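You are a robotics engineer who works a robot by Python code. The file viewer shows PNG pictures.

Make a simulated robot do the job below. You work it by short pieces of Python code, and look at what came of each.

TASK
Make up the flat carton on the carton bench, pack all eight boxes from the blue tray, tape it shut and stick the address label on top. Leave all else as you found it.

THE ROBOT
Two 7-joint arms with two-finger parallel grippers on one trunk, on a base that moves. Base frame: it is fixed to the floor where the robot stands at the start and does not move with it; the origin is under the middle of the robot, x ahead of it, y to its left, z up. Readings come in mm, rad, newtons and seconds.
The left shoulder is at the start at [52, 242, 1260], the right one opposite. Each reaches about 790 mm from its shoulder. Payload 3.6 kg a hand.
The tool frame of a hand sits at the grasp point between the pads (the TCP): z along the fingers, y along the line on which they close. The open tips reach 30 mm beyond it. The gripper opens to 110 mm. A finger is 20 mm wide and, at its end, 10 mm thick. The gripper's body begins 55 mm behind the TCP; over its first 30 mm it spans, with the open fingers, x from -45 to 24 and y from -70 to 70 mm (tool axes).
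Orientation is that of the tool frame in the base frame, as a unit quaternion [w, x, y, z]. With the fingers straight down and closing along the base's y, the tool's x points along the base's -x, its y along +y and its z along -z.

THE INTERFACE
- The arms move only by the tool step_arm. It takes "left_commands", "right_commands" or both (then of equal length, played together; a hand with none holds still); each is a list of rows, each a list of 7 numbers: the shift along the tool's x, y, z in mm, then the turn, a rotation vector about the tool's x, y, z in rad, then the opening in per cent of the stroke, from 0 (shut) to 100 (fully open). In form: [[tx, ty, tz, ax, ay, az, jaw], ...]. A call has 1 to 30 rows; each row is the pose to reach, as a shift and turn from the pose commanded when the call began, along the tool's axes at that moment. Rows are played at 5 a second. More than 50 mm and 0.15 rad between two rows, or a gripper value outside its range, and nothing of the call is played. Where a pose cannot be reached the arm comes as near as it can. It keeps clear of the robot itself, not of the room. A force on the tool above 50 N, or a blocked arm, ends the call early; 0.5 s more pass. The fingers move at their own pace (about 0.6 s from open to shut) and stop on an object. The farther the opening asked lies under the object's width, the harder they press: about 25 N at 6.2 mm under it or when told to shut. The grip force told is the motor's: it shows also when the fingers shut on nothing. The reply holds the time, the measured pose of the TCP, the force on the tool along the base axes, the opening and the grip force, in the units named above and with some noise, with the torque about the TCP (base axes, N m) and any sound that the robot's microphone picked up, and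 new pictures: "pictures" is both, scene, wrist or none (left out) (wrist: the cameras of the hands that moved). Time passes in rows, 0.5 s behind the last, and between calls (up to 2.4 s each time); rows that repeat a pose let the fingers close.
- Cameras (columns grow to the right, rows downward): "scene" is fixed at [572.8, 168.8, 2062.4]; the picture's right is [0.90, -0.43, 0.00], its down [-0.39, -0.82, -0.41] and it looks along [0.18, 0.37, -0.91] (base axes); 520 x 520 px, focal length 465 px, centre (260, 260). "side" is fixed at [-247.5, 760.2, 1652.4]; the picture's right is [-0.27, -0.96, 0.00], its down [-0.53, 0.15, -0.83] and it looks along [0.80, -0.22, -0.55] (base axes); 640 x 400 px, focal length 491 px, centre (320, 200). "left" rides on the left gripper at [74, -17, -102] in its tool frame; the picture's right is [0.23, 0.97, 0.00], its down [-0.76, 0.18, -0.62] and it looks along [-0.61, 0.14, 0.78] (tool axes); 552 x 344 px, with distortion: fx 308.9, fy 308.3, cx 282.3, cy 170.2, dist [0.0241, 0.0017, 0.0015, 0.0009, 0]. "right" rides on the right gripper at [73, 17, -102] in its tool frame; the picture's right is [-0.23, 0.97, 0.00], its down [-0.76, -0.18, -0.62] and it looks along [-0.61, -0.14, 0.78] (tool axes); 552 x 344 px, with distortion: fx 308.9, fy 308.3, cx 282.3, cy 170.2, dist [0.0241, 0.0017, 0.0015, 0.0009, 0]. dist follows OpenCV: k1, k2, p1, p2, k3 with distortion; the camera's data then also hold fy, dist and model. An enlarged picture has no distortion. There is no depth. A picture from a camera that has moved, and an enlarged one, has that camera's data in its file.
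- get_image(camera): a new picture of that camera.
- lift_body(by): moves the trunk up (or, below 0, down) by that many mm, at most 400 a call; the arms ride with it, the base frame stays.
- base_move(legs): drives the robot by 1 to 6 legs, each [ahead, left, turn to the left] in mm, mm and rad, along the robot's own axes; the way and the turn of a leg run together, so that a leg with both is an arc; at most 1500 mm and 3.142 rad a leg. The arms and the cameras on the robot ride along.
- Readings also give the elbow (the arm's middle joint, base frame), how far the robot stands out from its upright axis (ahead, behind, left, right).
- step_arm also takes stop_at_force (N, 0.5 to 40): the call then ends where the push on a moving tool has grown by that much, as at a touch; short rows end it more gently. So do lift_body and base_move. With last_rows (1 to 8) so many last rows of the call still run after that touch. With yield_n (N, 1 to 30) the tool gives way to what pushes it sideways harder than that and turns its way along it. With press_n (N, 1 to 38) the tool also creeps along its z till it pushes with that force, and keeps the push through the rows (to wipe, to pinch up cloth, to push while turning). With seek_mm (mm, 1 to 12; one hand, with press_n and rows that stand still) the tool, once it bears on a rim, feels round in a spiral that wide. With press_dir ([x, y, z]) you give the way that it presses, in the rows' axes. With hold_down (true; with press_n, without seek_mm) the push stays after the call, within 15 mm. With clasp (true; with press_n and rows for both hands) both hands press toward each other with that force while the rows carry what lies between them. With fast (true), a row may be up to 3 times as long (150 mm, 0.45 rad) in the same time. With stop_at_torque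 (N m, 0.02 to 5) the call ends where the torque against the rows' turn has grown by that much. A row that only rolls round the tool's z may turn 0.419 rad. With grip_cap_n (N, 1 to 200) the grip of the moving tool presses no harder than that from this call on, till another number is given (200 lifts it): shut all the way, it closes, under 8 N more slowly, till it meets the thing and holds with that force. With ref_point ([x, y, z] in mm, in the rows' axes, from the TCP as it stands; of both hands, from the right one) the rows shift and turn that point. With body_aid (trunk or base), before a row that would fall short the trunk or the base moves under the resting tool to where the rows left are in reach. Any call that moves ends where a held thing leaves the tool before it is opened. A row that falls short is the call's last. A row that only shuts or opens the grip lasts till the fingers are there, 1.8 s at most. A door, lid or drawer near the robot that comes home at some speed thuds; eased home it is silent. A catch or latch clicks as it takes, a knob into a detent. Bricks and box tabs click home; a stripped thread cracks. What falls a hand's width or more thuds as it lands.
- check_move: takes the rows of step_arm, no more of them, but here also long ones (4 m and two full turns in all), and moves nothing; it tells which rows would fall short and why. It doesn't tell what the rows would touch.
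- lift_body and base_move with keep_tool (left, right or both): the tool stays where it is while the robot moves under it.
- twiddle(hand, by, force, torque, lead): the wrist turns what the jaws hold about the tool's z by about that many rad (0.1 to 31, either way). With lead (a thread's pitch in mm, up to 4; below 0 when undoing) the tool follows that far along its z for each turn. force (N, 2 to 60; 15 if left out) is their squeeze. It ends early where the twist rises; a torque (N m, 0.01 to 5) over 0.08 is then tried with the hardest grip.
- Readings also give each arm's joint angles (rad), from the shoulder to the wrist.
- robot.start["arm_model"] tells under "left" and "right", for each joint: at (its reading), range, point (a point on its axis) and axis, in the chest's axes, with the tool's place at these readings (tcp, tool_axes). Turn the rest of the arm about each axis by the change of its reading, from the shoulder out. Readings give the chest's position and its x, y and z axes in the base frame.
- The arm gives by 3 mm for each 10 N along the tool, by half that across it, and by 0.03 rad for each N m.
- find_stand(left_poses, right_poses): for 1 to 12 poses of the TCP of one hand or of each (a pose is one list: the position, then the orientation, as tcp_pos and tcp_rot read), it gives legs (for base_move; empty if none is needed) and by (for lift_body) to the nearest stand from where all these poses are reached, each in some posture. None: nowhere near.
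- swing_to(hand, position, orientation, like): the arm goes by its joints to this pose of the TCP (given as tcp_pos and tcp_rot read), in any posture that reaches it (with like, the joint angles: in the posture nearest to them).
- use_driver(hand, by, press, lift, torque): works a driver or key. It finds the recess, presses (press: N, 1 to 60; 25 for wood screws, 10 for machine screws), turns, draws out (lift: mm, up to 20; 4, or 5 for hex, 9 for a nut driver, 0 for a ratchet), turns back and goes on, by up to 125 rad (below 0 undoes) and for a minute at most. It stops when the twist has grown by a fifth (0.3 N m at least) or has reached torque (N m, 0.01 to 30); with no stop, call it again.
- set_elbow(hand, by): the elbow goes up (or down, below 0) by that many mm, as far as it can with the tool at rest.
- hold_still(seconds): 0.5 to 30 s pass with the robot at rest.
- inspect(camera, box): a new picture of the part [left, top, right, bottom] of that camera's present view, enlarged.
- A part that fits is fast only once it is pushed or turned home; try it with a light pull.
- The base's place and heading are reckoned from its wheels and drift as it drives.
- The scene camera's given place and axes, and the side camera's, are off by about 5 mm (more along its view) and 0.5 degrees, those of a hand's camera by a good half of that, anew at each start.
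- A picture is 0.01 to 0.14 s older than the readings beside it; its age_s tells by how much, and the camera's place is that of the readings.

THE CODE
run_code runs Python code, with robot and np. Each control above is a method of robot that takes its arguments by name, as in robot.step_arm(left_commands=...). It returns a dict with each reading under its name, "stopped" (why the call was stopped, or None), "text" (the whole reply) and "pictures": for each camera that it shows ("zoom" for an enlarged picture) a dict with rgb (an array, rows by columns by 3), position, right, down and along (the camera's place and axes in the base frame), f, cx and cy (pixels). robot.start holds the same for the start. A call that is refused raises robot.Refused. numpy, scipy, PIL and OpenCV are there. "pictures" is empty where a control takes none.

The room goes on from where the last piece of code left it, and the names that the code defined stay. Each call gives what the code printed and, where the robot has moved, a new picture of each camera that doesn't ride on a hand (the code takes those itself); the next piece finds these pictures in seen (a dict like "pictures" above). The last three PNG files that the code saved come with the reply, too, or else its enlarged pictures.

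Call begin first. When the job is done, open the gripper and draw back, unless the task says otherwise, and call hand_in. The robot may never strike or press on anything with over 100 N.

Request:
begin()

```text
The code runs in /workdir/runs/start0.
time_s: 0.0
left_tcp_pos: [467.5, 339.7, 1175.8]
left_tcp_rot: [0.001, -0.04, 0.999, 0.0]
left_ft_force: [0.4, 0.5, -0.8]
left_torque: [-0.02, -0.02, 0.05]
left_finger_gap: 109.9
left_gripper_force: 0.1
left_joint angles: [1.761, 1.03, -1.372, 1.705, 2.532, -2.34, 1.642]
left_elbow: [234.7, 493.6, 1286.4]
right_tcp_pos: [476.8, 5.0, 1162.1]
right_tcp_rot: [-0.001, -0.04, 0.999, 0.0]
right_ft_force: [0.4, -0.1, 1.1]
right_torque: [-0.01, 0.01, 0.05]
right_finger_gap: 109.9
right_gripper_force: 0.1
right_joint angles: [1.981, 0.138, -1.723, 1.384, -1.826, 1.854, -2.594]
right_elbow: [349.2, -255.7, 1356.0]
trunk travel left (down, up): [-375.0, 388.0]
robot x, y, heading: [1.3, 1.0, -0.002]
stands out: [535.0, 328.0, 564.0, 321.0]
chest position: [32.3, 0.6, 1260.6]
chest axes: [[0.996, 0.0, -0.0892], [0.0, 1.0, -0.0002], [0.0892, 0.0002, 0.996]]
at 0 s; pictures: scene, side
```

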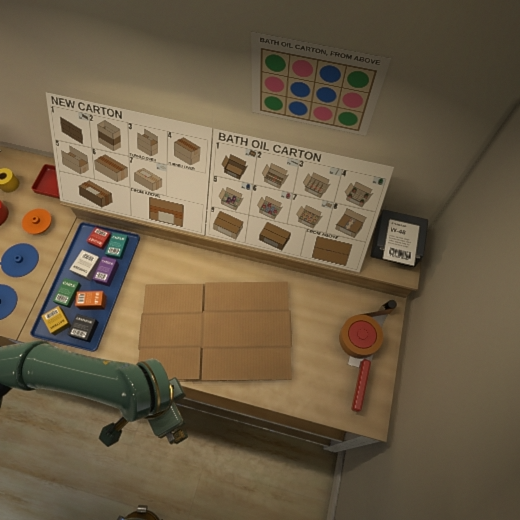

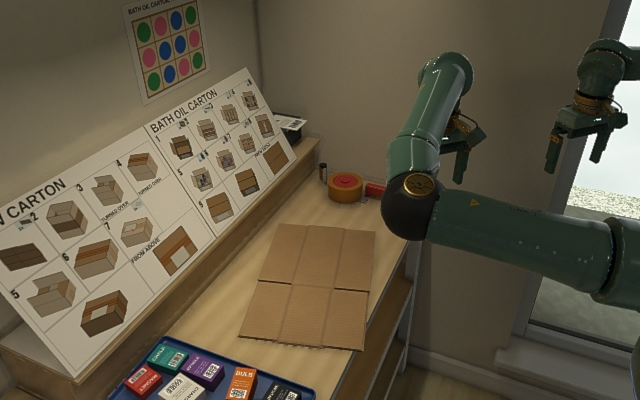

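```python
from PIL import Image
import cv2
print(robot.start.keys())
def zoom(cam, box, name):
    r=robot.inspect(camera=cam, box=box)
    p=r['pictures']['zoom']
    Image.fromarray(p['rgb']).save(name)
    print(name,p['rgb'].shape)
    return p
zoom('scene',[40,85,220,245],'a.png')
zoom('side',[0,150,220,380],'b.png')
zoom('scene',[320,200,450,420],'c.png')
print(robot.start['arm_model'])
```

```text
dict_keys(['stopped', 'text', 'time_s', 'left_tcp_pos', 'left_tcp_rot', 'left_ft_force', 'left_torque', 'left_finger_gap', 'left_gripper_force', 'left_joint angles', 'left_elbow', 'right_tcp_pos', 'right_tcp_rot', 'right_ft_force', 'right_torque', 'right_finger_gap', 'right_gripper_force', 'right_joint angles', 'right_elbow', 'trunk travel left (down, up)', 'robot x, y, heading', 'stands out', 'chest position', 'chest axes', 'pictures', 'arm_model'])
a.png (520, 520, 3)
b.png (400, 640, 3)
c.png (520, 520, 3)
{'left': {'at': [1.76104, 1.02922, -1.37183, 1.70484, 2.53212, -2.34066, 1.6427], 'range': [[-1.15192, 2.96706], [-0.40143, 2.56563], [-2.56563, 2.56563], [0.03491, 2.51327], [-2.86234, 2.86234], [-2.86234, 2.86234], [-3.00197, 3.00197]], 'point': [[19.3, 173.5, 0.2], [19.3, 241.5, 0.3], [66.7, 321.7, 9.4], [200.2, 494.1, 41.1], [283.5, 460.2, 76.4], [423.1, 339.7, 142.4], [428.0, 339.7, 87.6]], 'axis': [[0.0, -1.0, -0.0002], [-0.1896, -0.0002, 0.9819], [-0.5061, -0.8569, -0.0978], [0.3522, -0.1018, -0.9304], [-0.7126, 0.6152, -0.3371], [-0.9072, -0.0075, 0.4206], [-0.0896, 0.0002, 0.996]], 'slides': [False, False, False, False, False, False, False], 'tcp': [440.1, 339.7, -46.9], 'tool_axes': [[-0.9927, -0.0806, -0.0893], [-0.0802, 0.9967, -0.0074], [0.0896, -0.0002, -0.996]]}, 'right': {'at': [1.98095, 0.13736, -1.72316, 1.38422, -1.82527, 1.85284, -2.59373], 'range':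 [[-1.15192, 2.96706], [-0.40143, 2.56563], [-2.56563, 2.56563], [0.03491, 2.51327], [-2.86234, 2.86234], [-2.86234, 2.86234], [-3.00197, 3.00197]], 'point': [[19.3, -173.9, 0.2], [19.3, -241.9, 0.2], [104.3, -254.8, 37.2], [308.1, -256.1, 121.1], [365.4, -179.0, 131.9], [433.9, 4.4, 130.0], [438.8, 4.4, 75.2]], 'axis': [[0.0, -1.0, -0.0002], [0.3993, 0.0002, -0.9168], [0.9082, -0.137, 0.3955], [-0.3756, 0.1503, 0.9145], [0.3501, 0.9367, -0.0101], [-0.4622, 0.7008, -0.5433], [0.089, 0.0002, -0.996]], 'slides': [False, False, False, False, False, False, False], 'tcp': [450.8, 4.4, -59.3], 'tool_axes': [[-0.9928, -0.0801, -0.0887], [-0.0798, 0.9968, -0.0069], [0.089, 0.0002, -0.996]]}}
at 0 s; pictures: a.png, b.png, c.png
```

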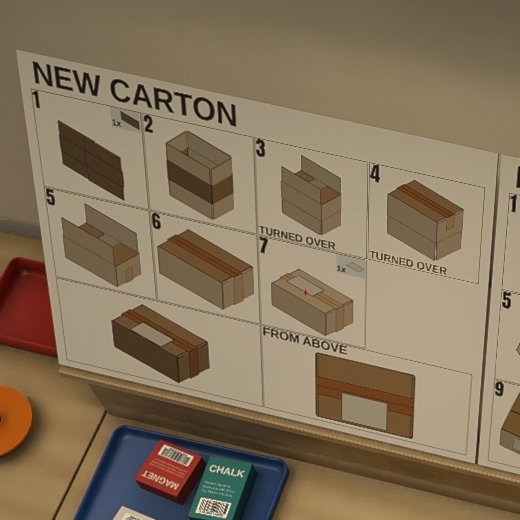

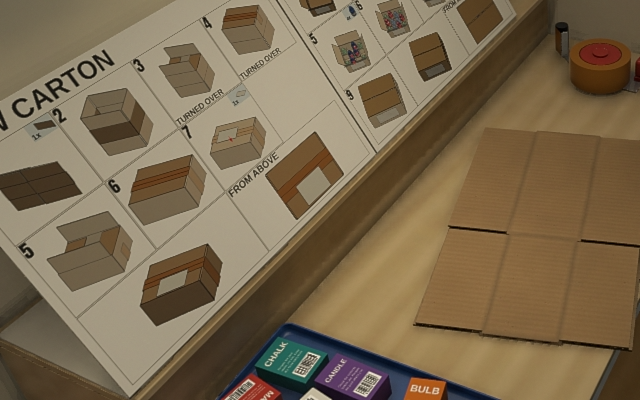

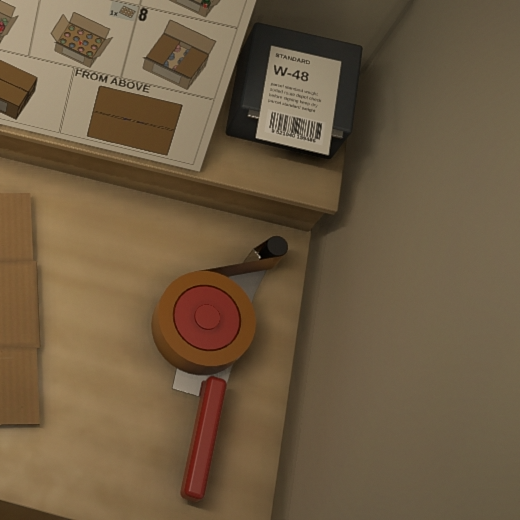

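```python
zoom('scene',[45,105,135,195],'a.png')
zoom('scene',[120,115,210,205],'b.png')
zoom('scene',[70,160,200,235],'c.png')
```

```text
a.png (520, 520, 3)
b.png (520, 520, 3)
c.png (520, 520, 3)
at 0 s; pictures: a.png, b.png, c.png
```

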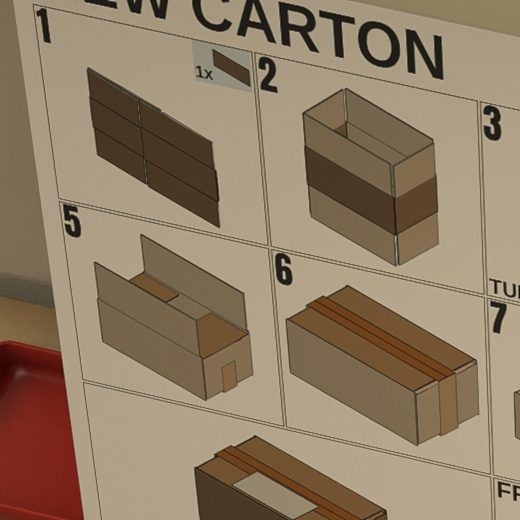

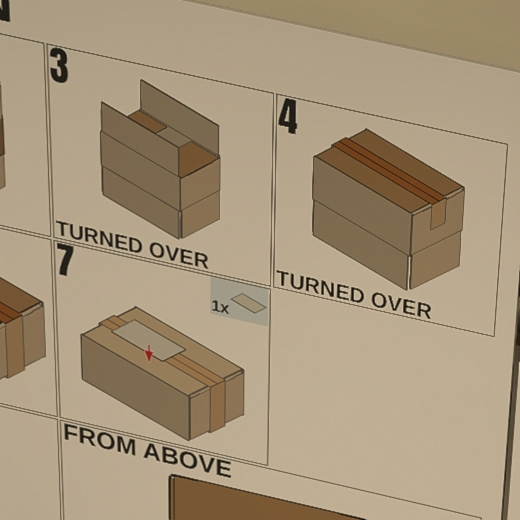

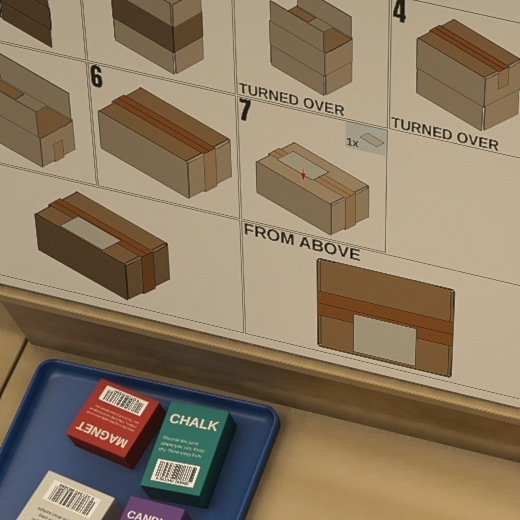

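```python
zoom('scene',[335,290,420,380],'a.png')
zoom('side',[305,150,400,215],'b.png')
zoom('side',[255,100,335,165],'c.png')
```

```text
a.png (520, 520, 3)
b.png (400, 640, 3)
c.png (400, 640, 3)
at 0 s; pictures: a.png, b.png, c.png
```

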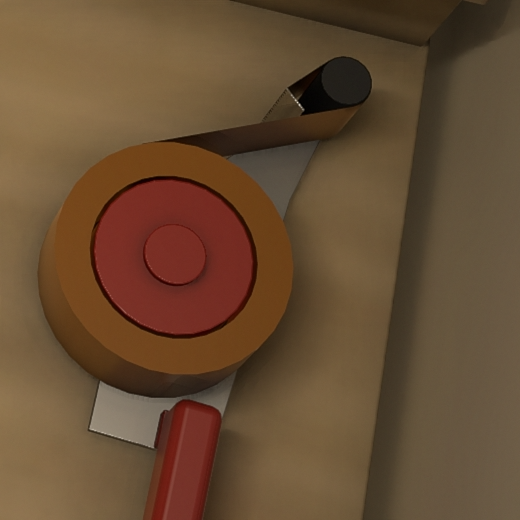

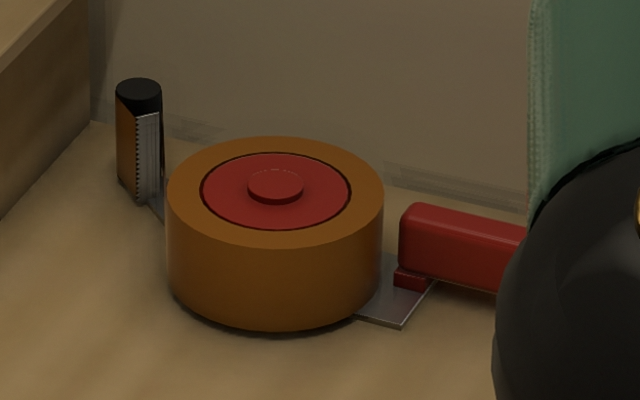

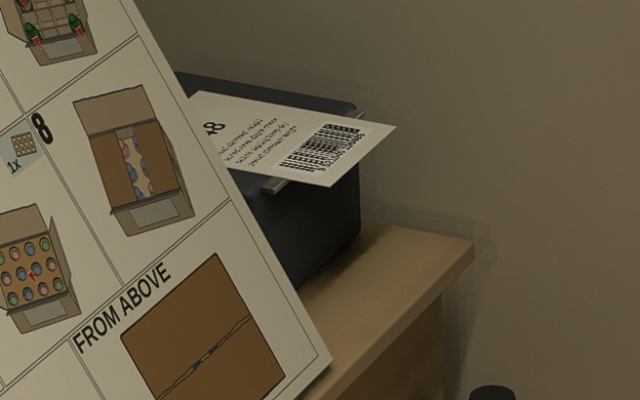

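```python
from scipy.spatial.transform import Rotation as Rot
np.set_printoptions(precision=2,suppress=True,linewidth=150)
S0=robot.start['pictures']
for k,p in S0.items(): print(k,{a:b for a,b in p.items() if a!='rgb'})
def ray(p,u,v):
    if 'dist' in p and p['dist'] is not None and np.any(p['dist']):
        K=np.array([[p['f'],0,p['cx']],[0,p.get('fy',p['f']),p['cy']],[0,0,1.]])
        x,y=cv2.undistortPoints(np.array([[[u,v]]],float),K,np.array(p['dist'],float))[0,0]
    else:
        x,y=(u-p['cx'])/p['f'],(v-p['cy'])/p.get('fy',p['f'])
    d=np.array(p['right'])*x+np.array(p['down'])*y+np.array(p['along'])
    return np.array(p['position'],float),d/np.linalg.norm(d)
def onz(p,u,v,z):
    o,d=ray(p,u,v); return o+d*(z-o[2])/d[2]
def tri(*obs):
    A=np.zeros((3,3));b=np.zeros(3);rs=[]
    for p,u,v in obs:
        o,d=ray(p,u,v);M=np.eye(3)-np.outer(d,d);A+=M;b+=M@o;rs.append((o,M))
    X=np.linalg.solve(A,b)
    return X,[round(float(np.linalg.norm(M@(X-o))),1) for o,M in rs]
def proj(p,X):
    d=np.array(X,float)-np.array(p['position'])
    x,y,z=d@np.array(p['right']),d@np.array(p['down']),d@np.array(p['along'])
    if 'dist' in p and p['dist'] is not None and np.any(p['dist']):
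        K=np.array([[p['f'],0,p['cx']],[0,p.get('fy',p['f']),p['cy']],[0,0,1.]])
        return cv2.projectPoints(np.array([[x,y,z]]),np.zeros(3),np.zeros(3),K,np.array(p['dist'],float))[0][0,0]
    return np.array([p['cx']+p['f']*x/z,p['cy']+p.get('fy',p['f'])*y/z])
za=zoom('scene',[130,250,300,420],'a.png')
zb=zoom('side',[190,210,420,360],'b.png')
zc=zoom('scene',[20,215,160,355],'c.png')
print({a:b for a,b in za.items() if a!='rgb'})
```

```text
scene {'position': array([ 572.8,  168.8, 2062.4]), 'right': array([ 0.9 , -0.43,  0.  ]), 'down': array([-0.39, -0.82, -0.41]), 'along': array([ 0.18,  0.37, -0.91]), 'f': 465.1, 'cx': 260.0, 'cy': 260.0, 'age_s': 0.09}
right {'position': array([ 403.9,   16.1, 1264. ]), 'right': array([ 0.15,  0.99, -0.  ]), 'down': array([ 0.77, -0.12,  0.62]), 'along': array([ 0.62, -0.09, -0.78]), 'f': 308.9, 'cx': 282.3, 'cy': 170.2, 'fy': 308.3, 'dist': array([0.02, 0.  , 0.  , 0.  , 0.  ]), 'model': 'radial', 'age_s': 0.118}
left {'position': array([ 396.6,  319.7, 1277.3]), 'right': array([-0.3 ,  0.95, -0.  ]), 'down': array([0.74, 0.24, 0.62]), 'along': array([ 0.59,  0.19, -0.78]), 'f': 308.9, 'cx': 282.3, 'cy': 170.2, 'fy': 308.3, 'dist': array([0.02, 0.  , 0.  , 0.  , 0.  ]), 'model': 'radial', 'age_s': 0.11}
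side {'position': array([-247.5,  760.2, 1652.4]), 'right': array([-0.27, -0.96,  0.  ]), 'down': array([-0.53,  0.15, -0.83]), 'along': array([ 0.8 , -0.22, -0.55]), 'f': 490.9, 'cx': 320.0, 'cy': 200.0, 'age_s': 0.091}
a.png (520, 520, 3)
b.png (400, 640, 3)
c.png (520, 520, 3)
{'position': array([ 572.8,  168.8, 2062.4]), 'right': array([ 0.9 , -0.43,  0.  ]), 'down': array([-0.39, -0.82, -0.41]), 'along': array([ 0.18,  0.37, -0.91]), 'f': 1422.8, 'cx': 397.6, 'cy': 30.6, 'age_s': 0.09}
at 0 s; pictures: a.png, b.png, c.png
```

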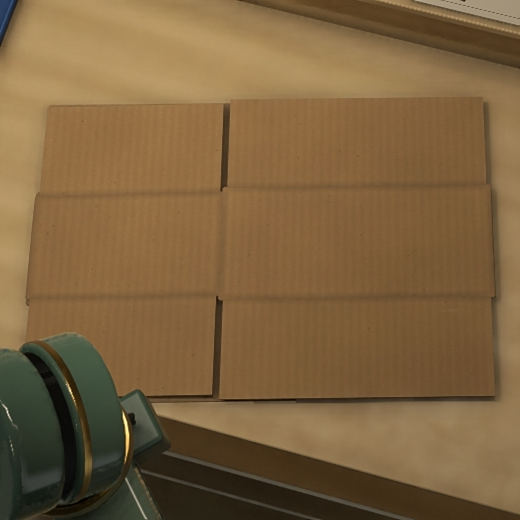

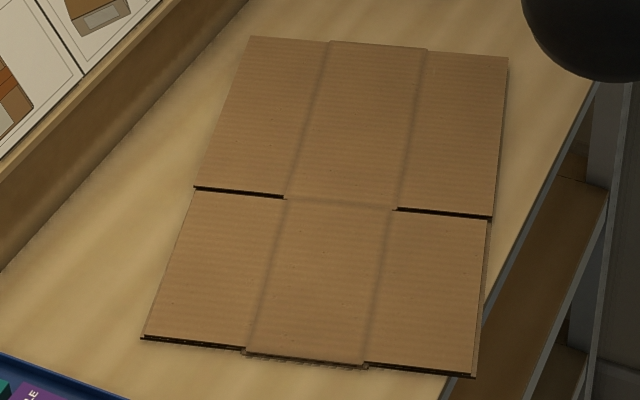

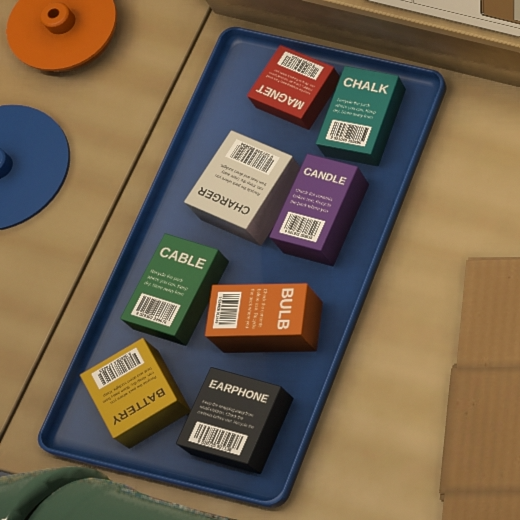

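```python
pairs={'farL':((48,105),(141,337)),'farR':((483,97),(250,36)),'nearR':((495,396),(508,57)),
'slot_far_in':((224,188),(286,197)),'slot_near_in':((219,298),(394,208)),'slot_far_out':((226,101),(194,187)),'bodyRfar':((490,184),(331,41)),'bodyRnear':((494,296),(428,49)),'bodyLfar':((36,194),(244,352)),'bodyLnear':((26,300),(366,366))}
P={}
for k,(a,b) in pairs.items():
    X,e=tri((za,*a),(zb,*b));P[k]=X;print(k,X,e)
sc=S0['scene'];sd=S0['side']
for n,uv in {'bench front R':(386,441),'front mid':(183,393),'front L':(30,345),'back R':(407,297),'back L':(78,222)}.items(): print(n,onz(sc,*uv,850))
Image.fromarray(S0['left']['rgb']).save('a.png');Image.fromarray(S0['right']['rgb']).save('b.png')
```

```text
farL [485.78 738.69 831.36] [1.3, 1.3]
farR [853.04 572.49 836.21] [0.7, 0.7]
nearR [739.02 325.88 841.21] [2.0, 2.0]
slot_far_in [602.14 592.07 839.97] [0.4, 0.4]
slot_near_in [560.43 502.61 841.36] [1.0, 1.0]
slot_far_out [636.24 668.8  840.48] [0.0, 0.0]
bodyRfar [819.94 493.63 837.89] [0.1, 0.1]
bodyRnear [776.51 401.12 840.07] [0.4, 0.4]
bodyLfar [447.14 662.02 832.78] [0.7, 0.7]
bodyLnear [406.86 573.63 834.42] [0.9, 0.9]
bench front R [876.37  93.38 850.  ]
front mid [472.64 411.74 850.  ]
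front L [153.44 700.54 850.  ]
back R [1125.58  385.32  850.  ]
back L [ 373.56 1005.26  850.  ]
at 0 s; pictures: a.png, b.png
```

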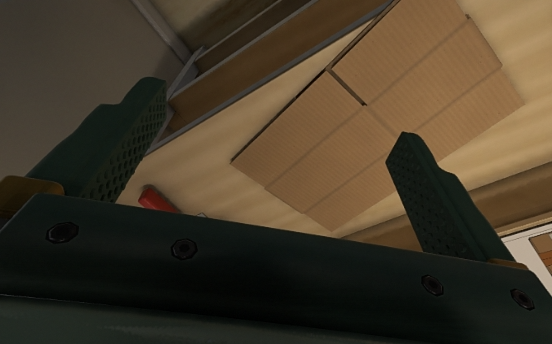

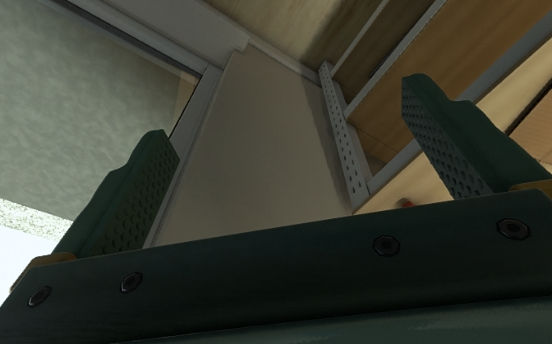

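```python
z1=zoom('scene',[170,340,430,520],'a.png')
z2=zoom('side',[300,150,640,400],'b.png')
z3=zoom('scene',[0,140,200,400],'c.png')
```

```text
a.png (520, 520, 3)
b.png (400, 640, 3)
c.png (520, 520, 3)
at 0 s; pictures: a.png, b.png, c.png
```

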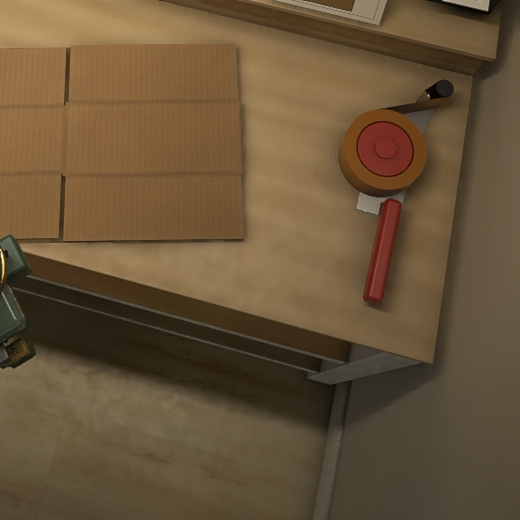

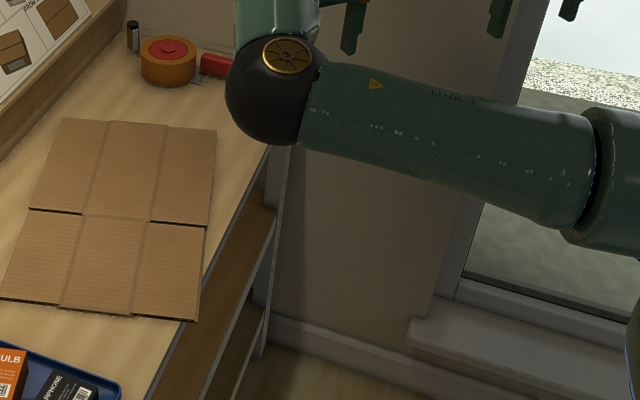

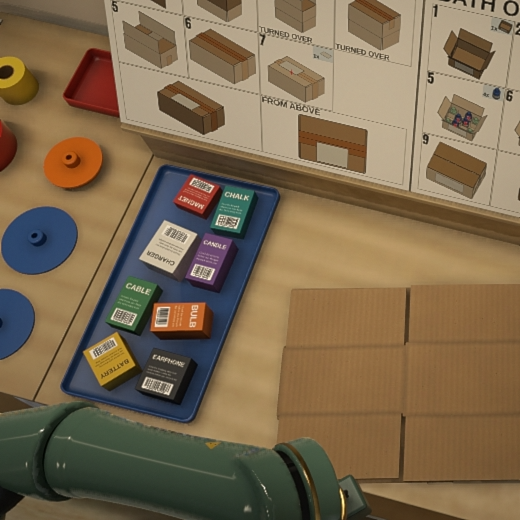

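```python
ZT=830
A=onz(z1,433,362,ZT);B=onz(z1,35,255,ZT);C=onz(z3,5,393,ZT)
print(A,B,C)
for u,v in ((A,B),(A,C)): d=v-u;print(np.degrees(np.arctan2(d[1],d[0]))-90)
d=onz(z1,472,75,ZT)-A;print('right edge',np.degrees(np.arctan2(d[1],d[0])))
d=onz(z3,153,155,ZT)-onz(z3,33,400,ZT);print('left edge',np.degrees(np.arctan2(d[1],d[0])))
d=onz(z3,153,155,ZT)-onz(z1,472,75,ZT);print('back edge',np.degrees(np.arctan2(d[1],d[0]))-90)
TH=np.radians(51.5)
RW=Rot.from_euler('z',TH).as_matrix()
def W(X): return RW.T@np.array(X,float)
def Bs(X): return RW@np.array(X,float)
for n,X in {'FR':A,'F':B,'FL':C,'BR':onz(z1,472,75,ZT),'BL':onz(z3,153,155,ZT),'wall':onz(z1,328,510,60),'wall2':onz(z1,345,400,60),'handle end':onz(z1,374,300,ZT+40),'roller':onz(z1,443,89,ZT+55),'roll':onz(z1,386,147,ZT+55),
 'trayNR':onz(z3,192,421,ZT+15),'trayFR':onz(z3,280,188,ZT+15),'trayNL':onz(z3,60,390,ZT+15),'boardBL':onz(z3,121,126,ZT+100)}.items(): print(n,W(X))
for k,X in P.items(): print(k,W(X))
print(W(sc['position']),W(sd['position']))
for k in ('left_tcp_pos','right_tcp_pos','left_elbow','right_elbow'): print(k,W(robot.start[k]))
```

```text
[882.49  91.66 830.  ] [486.62 423.64 830.  ] [ 85.23 764.41 830.  ]
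50.015906863329434
49.84136490838412
right edge 50.06272521997093
left edge 49.566159759434775
back edge 49.60842542107417
FR [ 621.09 -633.58  830.  ]
F [ 634.47 -117.11  830.  ]
FL [651.29 409.16 830.  ]
BR [1008.6 -643.3  830. ]
BL [1041.56  354.88  830.  ]
wall [ 397.82 -651.64   60.  ]
wall2 [ 594.62 -653.57   60.  ]
handle end [ 671.5  -545.36  870.  ]
roller [ 956.95 -594.27  885.  ]
roll [ 861.31 -531.13  885.  ]
trayNR [669.93 142.76 845.  ]
trayFR [1024.74  143.    845.  ]
trayNL [669.63 330.13 845.  ]
boardBL [1030.48  360.2   930.  ]
farL [880.51  79.67 831.36]
farR [ 979.06 -311.21  836.21]
nearR [ 715.09 -375.5   841.21]
slot_far_in [ 838.2  -102.67  839.97]
slot_near_in [ 742.22 -125.71  841.36]
slot_far_out [919.47 -81.59 840.48]
bodyRfar [ 896.75 -334.4   837.89]
bodyRnear [ 797.31 -358.    840.07]
bodyLfar [796.46  62.18 832.78]
bodyLnear [702.2   38.69 834.42]
[ 488.68 -343.2  2062.4 ] [ 440.87  666.93 1652.4 ]
left_tcp_pos [ 556.88 -154.4  1175.8 ]
right_tcp_pos [ 300.73 -370.03 1162.1 ]
left_elbow [ 532.4  123.6 1286.4]
right_elbow [  17.27 -432.46 1356.  ]
at 0 s; pictures: none, as the robot has not moved
```

```python
TH=np.radians(49.85)
RW=Rot.from_euler('z',TH).as_matrix()
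r=robot.base_move(legs=[[0,0,TH+0.002],[180,-30,0]])
print(r['text'])
ST=r
```

```text
time_s: 5.4
left_tcp_pos: [176.8, 698.3, 1174.1]
left_tcp_rot: [-0.001, -0.462, 0.887, 0.001]
left_ft_force: [-0.2, -0.4, 0.5]
left_torque: [-0.02, -0.01, 0.01]
left_finger_gap: 109.9
left_gripper_force: 0.0
left_joint angles: [1.761, 1.028, -1.372, 1.703, 2.532, -2.34, 1.642]
left_elbow: [-90.1, 616.9, 1283.2]
right_tcp_pos: [441.4, 492.1, 1161.8]
right_tcp_rot: [-0.001, -0.461, 0.888, 0.0]
right_ft_force: [-0.4, 0.1, 0.6]
right_torque: [0.02, 0.01, 0.02]
right_finger_gap: 109.9
right_gripper_force: 0.0
right_joint angles: [1.981, 0.138, -1.723, 1.384, -1.824, 1.854, -2.595]
right_elbow: [557.6, 228.3, 1354.1]
trunk travel left (down, up): [-375.0, 388.0]
robot x, y, heading: [142.5, 117.0, 0.876]
stands out: [535.0, 325.0, 564.0, 321.0]
chest position: [159.7, 147.0, 1261.1]
chest axes: [[0.6358, 0.7667, -0.0894], [-0.7698, 0.6383, -0.0003], [0.0568, 0.069, 0.996]]
at 5 s; pictures: scene, side
```

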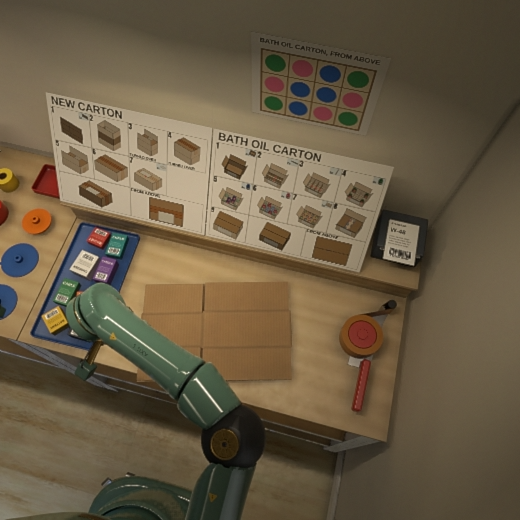

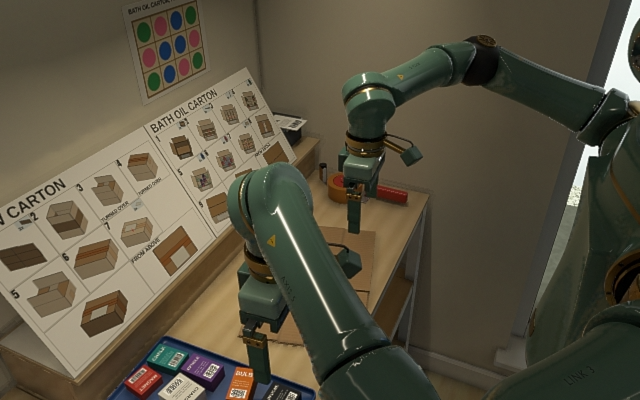

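```python
lib = r'''
import numpy as np, cv2
from PIL import Image, ImageDraw
from scipy.spatial.transform import Rotation as Rot
from scipy.optimize import least_squares
def q2R(q): return Rot.from_quat([q[1],q[2],q[3],q[0]]).as_matrix()
def R2q(R):
    x,y,z,w=Rot.from_matrix(R).as_quat(); return [float(w),float(x),float(y),float(z)]
def unit(v): v=np.array(v,float); return v/np.linalg.norm(v)
def Rz(a): return Rot.from_euler('z',a,degrees=True).as_matrix()
def Ry(a): return Rot.from_euler('y',a,degrees=True).as_matrix()
def Rx(a): return Rot.from_euler('x',a,degrees=True).as_matrix()
def Rzx(z,x):
    z=unit(z);x=np.array(x,float);x=unit(x-z*(x@z));return np.c_[x,np.cross(z,x),z]
def Rzy(z,y):
    z=unit(z);y=np.array(y,float);y=unit(y-z*(y@z));return np.c_[np.cross(y,z),y,z]
DOWN=Rzx([0,0,-1],[-1,0,0])
def pose(h,r=None):
    r=r or ST
    return W(r[h+'_tcp_pos']),RW.T@q2R(r[h+'_tcp_rot'])
def force(h,r=None):
    r=r or ST
    return W(r[h+'_ft_force'])
JAW=globals().get('JAW',{'left':100.,'right':100.})
CMD=globals().get('CMD',{'left':None,'right':None})
def upd(r):
    global ST
    ST=dict(ST); ST.update({k:v for k,v in r.items()})
    for line in r['text'].split('\n'):
        key=line.split(':')[0]
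        if not (key.startswith('left_') or key.startswith('right_') or key in ('time_s','trunk travel left (down, up)','robot x, y, heading','stands out','chest position','chest axes')): print('  >>',line)
    return r
def show(*hs):
    for h in hs or ('left','right'):
        p,R=pose(h)
        print(h[0].upper(),'p',p.round(1),'z',R[:,2].round(3).tolist(),'x',R[:,0].round(3).tolist(),'F',force(h).round(1),'T',W(ST[h+'_torque']).round(2),'gap',ST[h+'_finger_gap'],'g',ST[h+'_gripper_force'],'elb',W(ST[h+'_elbow']).round(0),'q',np.round(ST[h+'_joint angles'],2))
def cur(h):
    return CMD[h] if CMD[h] is not None else pose(h)
def interp(p0,R0,j0,wps,step,astep):
    out=[]
    for wp in wps:
        p1=p0 if wp[0] is None else np.array(wp[0],float); R1=R0 if wp[1] is None else wp[1]
        j1=wp[2] if len(wp)>2 and wp[2] is not None else j0
        rv=Rot.from_matrix(R0.T@R1).as_rotvec()
        n=max(1,int(np.ceil(np.linalg.norm(p1-p0)/step-1e-6)),int(np.ceil(np.linalg.norm(rv)/astep-1e-6)))
        for i in range(1,n+1):
            out.append((p0+(p1-p0)*i/n,R0@Rot.from_rotvec(rv*i/n).as_matrix(),j1))
        p0,R0,j0=p1,R1,j1
    return out
def torows(p0,R0,seq):
    return [[*map(float,R0.T@(p-p0)),*map(float,Rot.from_matrix(R0.T@R).as_rotvec()),float(j)] for p,R,j in seq]
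def play(seqs,**kw):
    n=max(len(s) for s in seqs.values())
    seqs={h:s+[s[-1]]*(n-len(s)) for h,s in seqs.items()}
    i=0
    while i<n:
        m=min(30,n-i)
        st={h:cur(h) for h in seqs}
        while m>1 and any(np.linalg.norm(Rot.from_matrix(st[h][1].T@seqs[h][k][1]).as_rotvec())>2.6 for h in seqs for k in range(i,i+m)): m-=1
        args={h+'_commands':torows(*st[h],seqs[h][i:i+m]) for h in seqs}
        r=upd(robot.step_arm(**args,**kw))
        soft=any(k in kw for k in('press_n','yield_n','seek_mm'))
        for h in seqs:
            p,R,j=seqs[h][i+m-1];JAW[h]=j
            pm,Rm=pose(h)
            err=np.linalg.norm(pm-p);aerr=np.linalg.norm(Rot.from_matrix(R.T@Rm).as_rotvec())
            if r['stopped'] or soft or 'short' in r['text']: CMD[h]=None
            else: CMD[h]=(p,R)
            if (err>4 or aerr>0.04) and not r['stopped'] and not soft: print('  !! %s off by %.1f mm %.3f rad'%(h,err,aerr))
        if r['stopped']: print('STOPPED',r['stopped']); return r
        i+=m
    return r
def path(h,wps,step=35,astep=0.12,**kw):
    return play({h:interp(*cur(h),JAW[h],wps,step,astep)},**kw)
def mv(h,p=None,R=None,j=None,step=35,astep=0.12,**kw):
    return path(h,[(p,R,j)],step,astep,**kw)
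def rel(h,d,**kw):
    return mv(h,cur(h)[0]+np.array(d,float),**kw)
def both(lw,rw,step=35,astep=0.12,**kw):
    return play({'left':interp(*cur('left'),JAW['left'],lw,step,astep),'right':interp(*cur('right'),JAW['right'],rw,step,astep)},**kw)
def grip(h,j,n=3,**kw):
    p,R=cur(h); return play({h:[(p,R,j)]*n},**kw)
def chk(h,wps,step=45,astep=0.14):
    seq=interp(*cur(h),JAW[h],wps,step,astep)
    if len(seq)>30: seq=[seq[int(round(k))] for k in np.linspace(0,len(seq)-1,30)]
    r=robot.check_move(**{h+'_commands':torows(*cur(h),seq)}); return r['text']
def swing(h,p,R,like=None):
    kw={} if like is None else {'like':[float(x) for x in like]}
    r=upd(robot.swing_to(hand=h,position=[float(x) for x in Bs(p)],orientation=R2q(RW@R),**kw)); CMD[h]=None; return r
def lift(by,**kw):
    r=upd(robot.lift_body(by=by,**kw)); CMD['left']=CMD['right']=None; return r
def drive(legs,**kw):
    r=upd(robot.base_move(legs=legs,**kw)); CMD['left']=CMD['right']=None; return r
def still(s=0.5): return upd(robot.hold_still(seconds=s))
def toW(p):
    p=dict(p)
    for k in('position','right','down','along'): p[k]=W(p[k])
    return p
def img(cam,name=None,scale=1):
    p=toW(robot.get_image(camera=cam)['pictures'][cam])
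    if name:
        im=Image.fromarray(p['rgb'])
        if scale!=1: im=im.resize((int(im.width*scale),int(im.height*scale)),Image.LANCZOS)
        im.save(name)
    return p
def zm(cam,box,name=None):
    p=toW(robot.inspect(camera=cam,box=[int(b) for b in box])['pictures']['zoom'])
    if name: Image.fromarray(p['rgb']).save(name)
    return p
def zat(cam,X,half,name=None):
    p=SC if cam=='scene' else SD if cam=='side' else img(cam)
    u,v=proj(p,X);H,Wd=p['rgb'].shape[:2];hw=half*Wd/H
    u=np.clip(u,hw,Wd-hw);v=np.clip(v,half,H-half)
    return zm(cam,[u-hw,v-half,u+hw,v+half],name)
SC=toW(S0['scene']);SD=toW(S0['side'])
AM=robot.start['arm_model']
def chest(r=None):
    r=r or ST
    return W(r['chest position']),RW.T@np.array(r['chest axes']).T
def fk(h,q,ch=None,full=False):
    m=AM[h];R=np.eye(3);t=np.zeros(3);pts=[]
    for i in range(7):
        a=np.array(m['axis'][i]);pt=np.array(m['point'][i]);pts.append(R@pt+t)
        Ri=Rot.from_rotvec(a/np.linalg.norm(a)*(q[i]-m['at'][i])).as_matrix()
        t=t+R@(pt-Ri@pt);R=R@Ri
    cp,cR=ch or chest()
    p=cp+cR@(R@np.array(m['tcp'])+t);Rt=cR@R@np.array(m['tool_axes']).T
    if full: return p,Rt,[cp+cR@x for x in pts]
    return p,Rt
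def ik(h,p,R,q0,ch=None,w=0.3):
    rg=np.array(AM[h]['range']);lo=rg[:,0]+0.03;hi=rg[:,1]-0.03;q0=np.clip(q0,lo+1e-3,hi-1e-3);ch=ch or chest()
    def f(q):
        a,b=fk(h,q,ch);return np.r_[a-p,300*Rot.from_matrix(R.T@b).as_rotvec(),w*(q-q0)]
    s=least_squares(f,q0,bounds=(lo,hi),max_nfev=60)
    return s.x,np.linalg.norm(s.fun[:6])
def iks(h,p,R,n=12,ch=None,seed=0):
    rg=np.array(AM[h]['range']);rs=np.random.RandomState(seed);out=[]
    for k in range(n):
        q0=np.array(ST[h+'_joint angles']) if k==0 else rg[:,0]+(rg[:,1]-rg[:,0])*(0.15+0.7*rs.rand(7))
        q,e=ik(h,np.array(p,float),R,q0,ch)
        if e<2: out.append((q,fk(h,q,ch,True)[2][3],np.min(np.minimum(q-rg[:,0],rg[:,1]-q))))
    return out
'''
open('lib.py','w').write(lib);exec(lib)
show();print(fk('left',ST['left_joint angles'])[0],fk('right',ST['right_joint angles'])[0]);print(chest())
zm('scene',[0,380,280,520],'a.png');
print(W([*ST['robot x, y, heading'][:2],0]))
```

```text
L p [ 647.8  315.1 1174.1] z [-0.001, 0.003, -1.0] x [-0.996, -0.09, 0.001] F [-0.4 -0.1  0.5] T [-0.02  0.01  0.01] gap 109.9 g 0.0 elb [ 413.  467. 1283.] q [ 1.76  1.03 -1.37  1.7   2.53 -2.34  1.64]
R p [ 660.8  -20.1 1161.8] z [-0.002, 0.001, -1.0] x [-0.996, -0.088, 0.002] F [-0.2  0.4  0.6] T [ 0.02 -0.01  0.02] gap 109.9 g 0.0 elb [ 534. -279. 1354.] q [ 1.98  0.14 -1.72  1.38 -1.82  1.85 -2.6 ]
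[ 646.97  315.83 1174.92] [ 658.82  -19.41 1161.87]
(array([ 215.33,  -27.28, 1261.1 ]), array([[ 1.  , -0.01,  0.09],
       [ 0.01,  1.  ,  0.  ],
       [-0.09, -0.  ,  1.  ]]))
[181.31 -33.48   0.  ]
at 5 s; pictures: a.png
```

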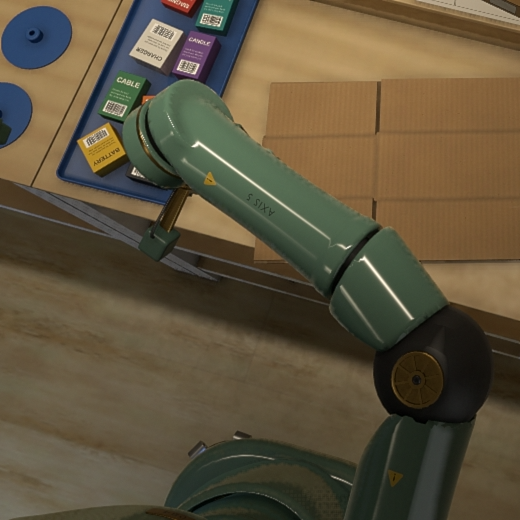

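```python
FWD=Rzx([1,0,0],[0,0,1])
wps=[([600,-140,1100],Rzx([1,0,-1],[0,0,1])),([570,-140,980],FWD),([560,-140,865],FWD)]
print(chk('right',wps))
for q,e,m in iks('right',[560,-140,865],FWD): print(q,e,m)
```

```text
right hand would fall short: row 5, 6, 7, 8, 9, 10, 11, 12, 13, 14, 15, 16, 17, 18, 19, 20, 21, 22, 23, 24, 25, 26, 27, 28, 29, 30 (row 5: joint 7 at its end (1 is at the shoulder); short by 9.0 mm and 0.175 rad; another posture of the arm reaches the last pose; with body_aid the robot looks for a place from which the rows are in reach)
[-0.14  0.31 -0.81  1.72 -1.45 -1.03 -0.99] [ 189.3  -345.51  959.4 ] 0.7147876555172827
[ 0.66  0.49 -1.89  1.72 -0.39 -2.06 -0.44] [ 385.21 -389.3  1011.27] 0.6795238811663014
[ 0.14  0.47 -1.2   1.72  1.28  1.42  1.46] [ 262.02 -387.02  970.39] 0.7932769232379604
[-0.07  0.37 -0.91  1.72 -1.34 -1.13 -0.97] [ 207.92 -359.79  961.03] 0.768591103739935
[ 0.19  0.49 -1.27  1.72 -0.99 -1.49 -0.84] [ 275.33 -391.08  973.57] 0.793010895727009
[-0.13  0.32 -0.82  1.72 -1.44 -1.04 -0.99] [ 191.15 -347.07  959.52] 0.7205969890188295
[-0.08  0.36 -0.89  1.72 -1.36 -1.11 -0.98] [ 203.76 -356.86  960.58] 0.7574427772662713
[ 0.12  0.47 -1.18  1.72 -1.08 -1.4  -0.88] [ 257.83 -385.56  969.46] 0.7930339534812099
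[-0.34  0.04 -0.45  1.72 -2.01 -0.62 -0.9 ] [ 130.94 -269.38  964.57] 0.4405340895575535
at 5 s; pictures: scene, side
```

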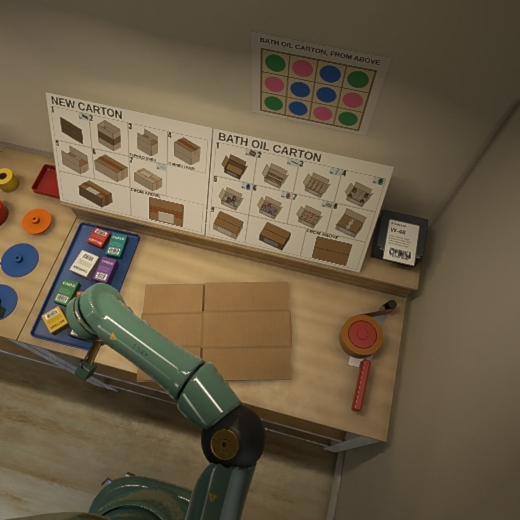

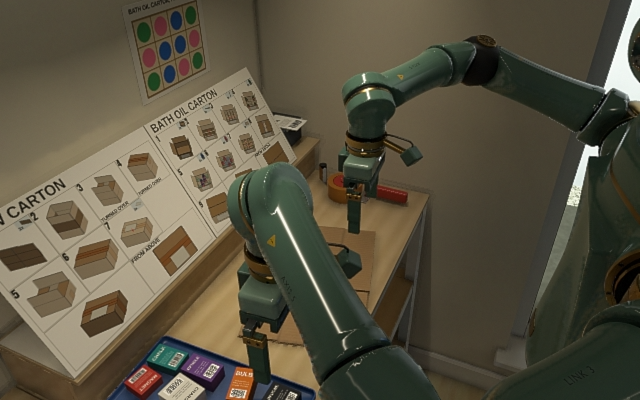

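```python
Rv=Ry(-42)@DOWN
print(Rv)
wps=[([600,-110,1050],Ry(-25)@DOWN),([590,-110,875],Rv)]
t=chk('right',wps);print(t)
if 'short' not in t:
    path('right',wps);show('right');pr=img('right','a.png',2)
```

```text
[[-0.74  0.    0.67]
 [ 0.    1.    0.  ]
 [-0.67  0.   -0.74]]
right hand would fall short: row 7, 8 (row 7: joint 3, 5 at its end (1 is at the shoulder); short by 9.0 mm and 0.017 rad; another posture of the arm reaches the last pose; with body_aid the robot looks for a place from which the rows are in reach)
at 5 s; pictures: scene, side
```

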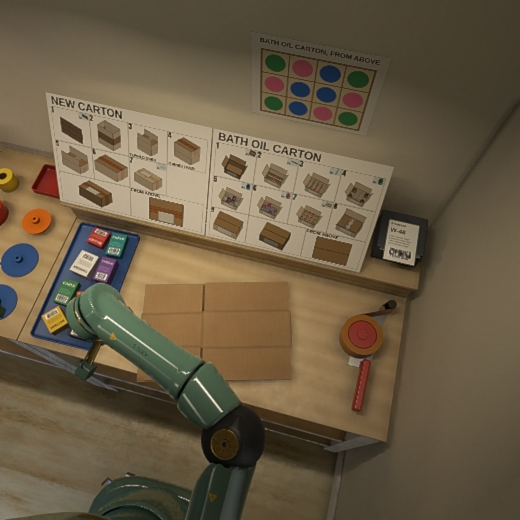

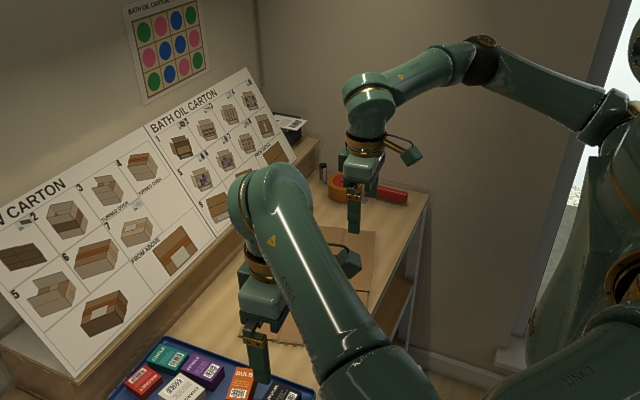

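```python
def fam(h,p,R,n=14,ch=None):
    s=iks(h,p,R,n,ch)
    for sg in(1,-1):
        c=[x for x in s if np.sign(x[0][5])==sg]
        if c:
            c.sort(key=lambda x:-x[2])
            for b in c[:2]: print('   ',sg,b[0],b[1].round(0),round(b[2],2))
ch=(chest()[0]+[90,0,0],chest()[1])
for h,y in(('right',-200),('left',0)):
  for nm,p,R in(('down',[800,y,950],DOWN),('down180',[800,y,950],Rz(180)@DOWN),('p45',[750,y,900],Ry(-45)@DOWN),('fwd camdown',[750,y,950],Ry(-90)@DOWN),('fwd camup',[750,y,950],FWD)):
    print(h,nm);fam(h,p,R,ch=ch)
```

```text
right down
    1 [ 1.68  0.5  -1.99  1.42 -1.88  1.37 -2.62] [ 615. -392. 1252.] 0.38
    1 [ 1.62  0.52 -1.9   1.42 -1.97  1.44 -2.64] [ 612. -397. 1239.] 0.36
    -1 [ 1.06  0.45 -0.99  1.42  1.74 -2.16  1.52] [ 577. -381. 1107.] 0.7
    -1 [ 0.89  0.31 -0.67  1.42  1.66 -2.45  1.56] [ 561. -346. 1066.] 0.41
right down180
    1 [ 1.42  0.55 -1.58  1.42 -2.27  1.69  0.38] [ 601. -404. 1191.] 0.59
    1 [ 1.86  0.38 -2.33  1.42 -1.52  1.11  0.56] [ 623. -364. 1300.] 0.24
    -1 [ 1.4   0.55 -1.55  1.42  1.89 -1.71 -1.72] [ 600. -404. 1188.] 0.95
    -1 [ 1.27  0.53 -1.34  1.42  1.83 -1.87 -1.68] [ 592. -401. 1157.] 0.93
right p45
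    1 [ 0.07  0.02 -0.23  2.    2.55  1.44  2.97] [ 348. -267.  947.] 0.03
    -1 [ 0.9   0.76 -1.45  2.    0.55 -1.49  1.88] [ 508. -462. 1093.] 0.51
    -1 [ 0.29  0.48 -0.66  2.    0.4  -1.52  1.26] [ 408. -395.  984.] 0.51
right fwd camdown
    1 [-0.    0.37 -0.57  1.91  1.71  0.75 -1.86] [ 325. -368.  962.] 0.6
    -1 [ 0.66  0.73 -1.48  1.91 -0.54 -1.54  2.31] [ 466. -455. 1050.] 0.6
    -1 [ 0.19  0.57 -0.87  1.91 -0.87 -1.07  1.91] [ 375. -419.  989.] 0.6
right fwd camup
    1 [ 0.43  0.69 -1.19  1.91  1.69  1.33  1.37] [ 425. -446. 1020.] 0.6
    -1 [ 0.58  0.72 -1.37  1.91 -0.59 -1.47 -0.9 ] [ 452. -453. 1039.] 0.6
    -1 [ 0.21  0.58 -0.89  1.91 -0.86 -1.09 -1.21] [ 378. -422.  991.] 0.6
left down
    1 [ 1.67  0.07 -2.03  1.14 -1.75  1.37 -2.51] [ 636.  212. 1249.] 0.47
    1 [ 1.6   0.09 -1.91  1.14 -1.9   1.47 -2.53] [ 635.  219. 1232.] 0.47
    -1 [ 1.38  0.13 -1.51  1.14  1.86 -1.78  1.56] [ 624.  227. 1174.] 0.53
    -1 [ 1.2   0.08 -1.19  1.14  1.69 -2.04  1.61] [ 608.  216. 1130.] 0.49
left down180
    1 [ 1.54  0.11 -1.79  1.14 -2.04  1.56  0.58] [ 633.  224. 1216.] 0.51
    1 [ 1.7   0.05 -2.1   1.14 -1.66  1.32  0.64] [ 636.  207. 1258.] 0.45
    -1 [ 1.34  0.12 -1.44  1.14  1.82 -1.84 -1.56] [ 621.  226. 1164.] 0.52
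    -1 [ 1.21  0.09 -1.21  1.14  1.71 -2.02 -1.53] [ 609.  218. 1133.] 0.49
left p45
    1 [ 0.38  0.05 -0.82  1.76  2.32  1.65 -2.81] [430. 211. 965.] 0.2
    -1 [ 1.19  0.28 -1.79  1.76  0.77 -1.7   2.26] [ 594.  277. 1115.] 0.69
    -1 [ 0.69  0.25 -1.21  1.76  0.46 -1.76  1.76] [ 505.  266. 1010.] 0.65
left fwd camdown
    1 [ 0.06 -0.03 -0.7   1.68  1.45  0.81 -1.95] [337. 185. 948.] 0.37
    1 [-0.14 -0.37 -0.36  1.68  1.1   0.32 -1.69] [286.  91. 974.] 0.03
    -1 [ 0.54  0.27 -1.32  1.68 -0.64 -1.51  2.04] [462. 270. 984.] 0.67
    -1 [ 0.39  0.22 -1.14  1.68 -0.82 -1.33  1.9 ] [426. 256. 967.] 0.62
left fwd camup
    1 [ 0.41  0.23 -1.17  1.68  1.59  1.36  1.16] [432. 259. 969.] 0.63
    1 [ 0.3   0.17 -1.02  1.68  1.55  1.2   1.16] [402. 243. 958.] 0.57
    -1 [ 0.64  0.29 -1.46  1.68 -0.51 -1.64 -0.99] [ 487.  276. 1000.] 0.69
    -1 [ 0.56  0.27 -1.35  1.68 -0.61 -1.54 -1.08] [467. 272. 988.] 0.67
at 5 s; pictures: none, as the robot has not moved
```

```python
Rv1=Ry(-25)@DOWN
q,e=ik('right',np.array([620,-170,1080]),Rv1,np.array([1.3,0.5,-1.4,1.7,1.2,-1.8,1.7]));print(q,e)
swing('right',[620,-170,1080],Rv1,q);show('right')
wps=[([590,-110,875],Rv)]
t=chk('right',wps);print(t)
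if 'short' not in t:
    path('right',wps);show('right');pr=img('right','a.png',2)
```

```text
[ 1.54  0.73 -1.46  2.22  1.72 -1.96  2.11] 0.0005732071819665211
R p [ 620.4 -169.9 1078.9] z [0.425, 0.002, -0.905] x [-0.905, 0.001, -0.425] F [ 0.3 -0.5 -0.6] T [-0.01  0.01  0.  ] gap 109.9 g 0.0 elb [ 491. -454. 1241.] q [ 1.56  0.73 -1.49  2.22  1.71 -1.94  2.11]
every row is in reach
  >> right joints allow a turn about the tool's z of: [2.094, -5.934]
R p [ 587.9 -109.9  875. ] z [0.666, -0.0, -0.746] x [-0.746, -0.008, -0.666] F [-0.1 -0.8  0.1] T [0.03 0.01 0.  ] gap 109.9 g 0.1 elb [ 472. -391. 1092.] q [ 1.06  0.49 -1.82  2.03  0.7  -1.82  2.35]
at 12 s; pictures: scene, side, a.png
```

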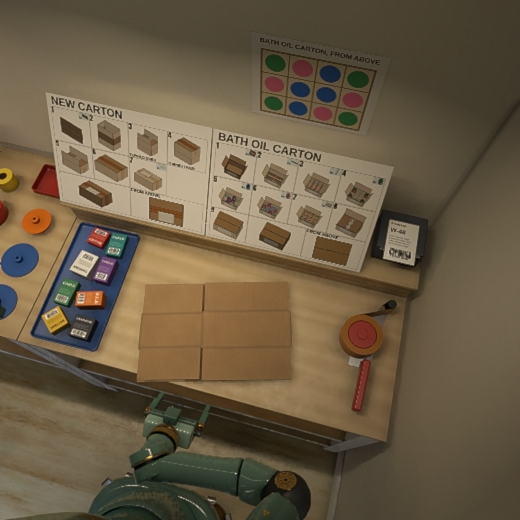

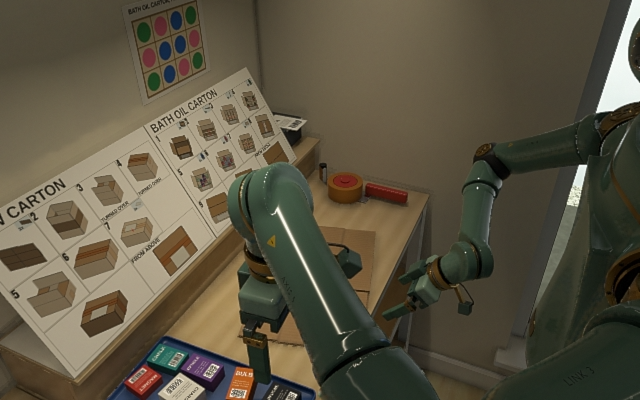

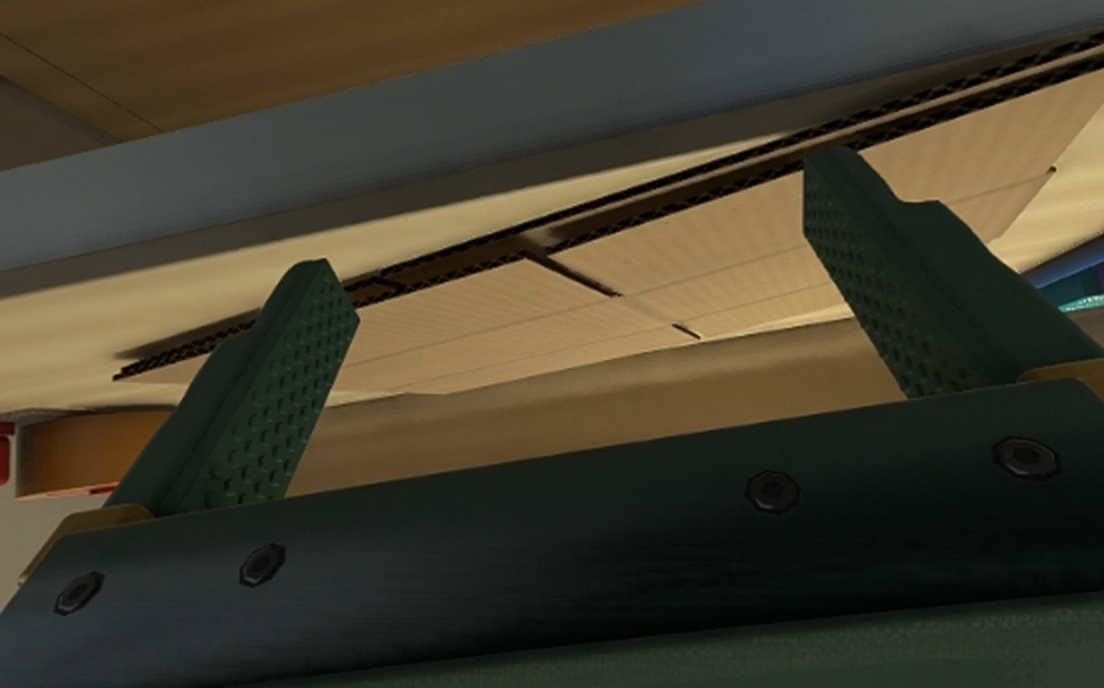

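```python
def rot180(n): Image.open(n).rotate(180).save(n)
e1=zm('right',[180,70,380,195],'a.png');rot180('a.png')
e2=zm('right',[30,110,200,216],'b.png');rot180('b.png')
e3=zm('right',[380,0,552,107],'c.png');rot180('c.png')
print(e1['rgb'].shape,e1['position'])
```

```text
(347, 552, 3) [467.26 -95.   903.1 ]
at 12 s; pictures: a.png, b.png, c.png
```

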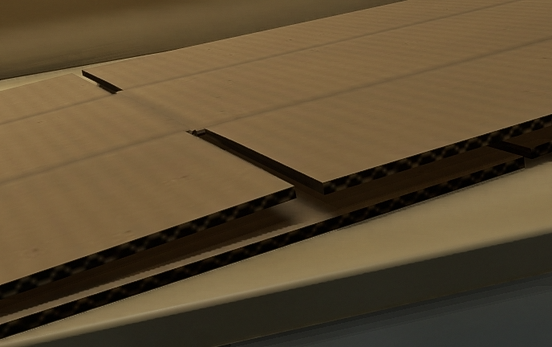

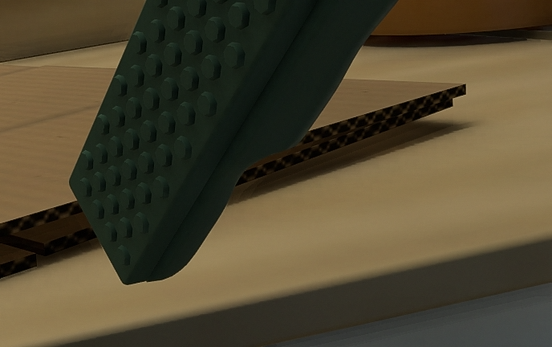

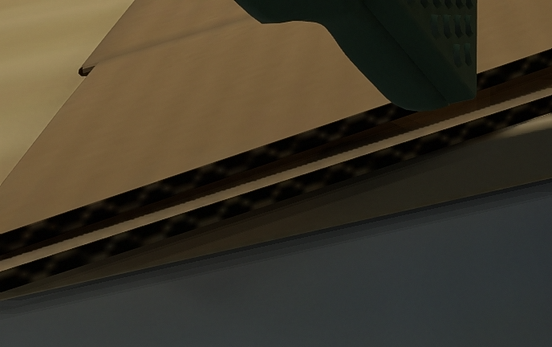

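```python
wps=[([590,-110,1000],Ry(-20)@DOWN),([700,-400,1020],Ry(-10)@DOWN),([790,-480,1000],Rz(-20)@Ry(-5)@DOWN)]
t=chk('right',wps);print(t)
for w in wps: print(ik('right',np.array(w[0]),w[1],np.array([1.3,0.5,-1.4,1.7,1.2,-1.8,1.7])))
for z in(150,300,450): print(onz(SC,160,478,z))
```

```text
every row is in reach
(array([ 1.37,  0.52, -1.56,  2.14,  1.59, -1.97,  2.26]), np.float64(0.0006052373075077994))
(array([ 1.26,  1.06, -1.19,  1.64,  1.83, -1.76,  1.1 ]), np.float64(0.0005069366182499247))
(array([ 1.33,  0.69, -1.04,  0.76,  1.72, -1.84,  0.93]), np.float64(0.0015617435824869443))
[375.53  23.83 150.  ]
[385.17  -3.85 300.  ]
[394.8  -31.52 450.  ]
at 12 s; pictures: scene, side
```

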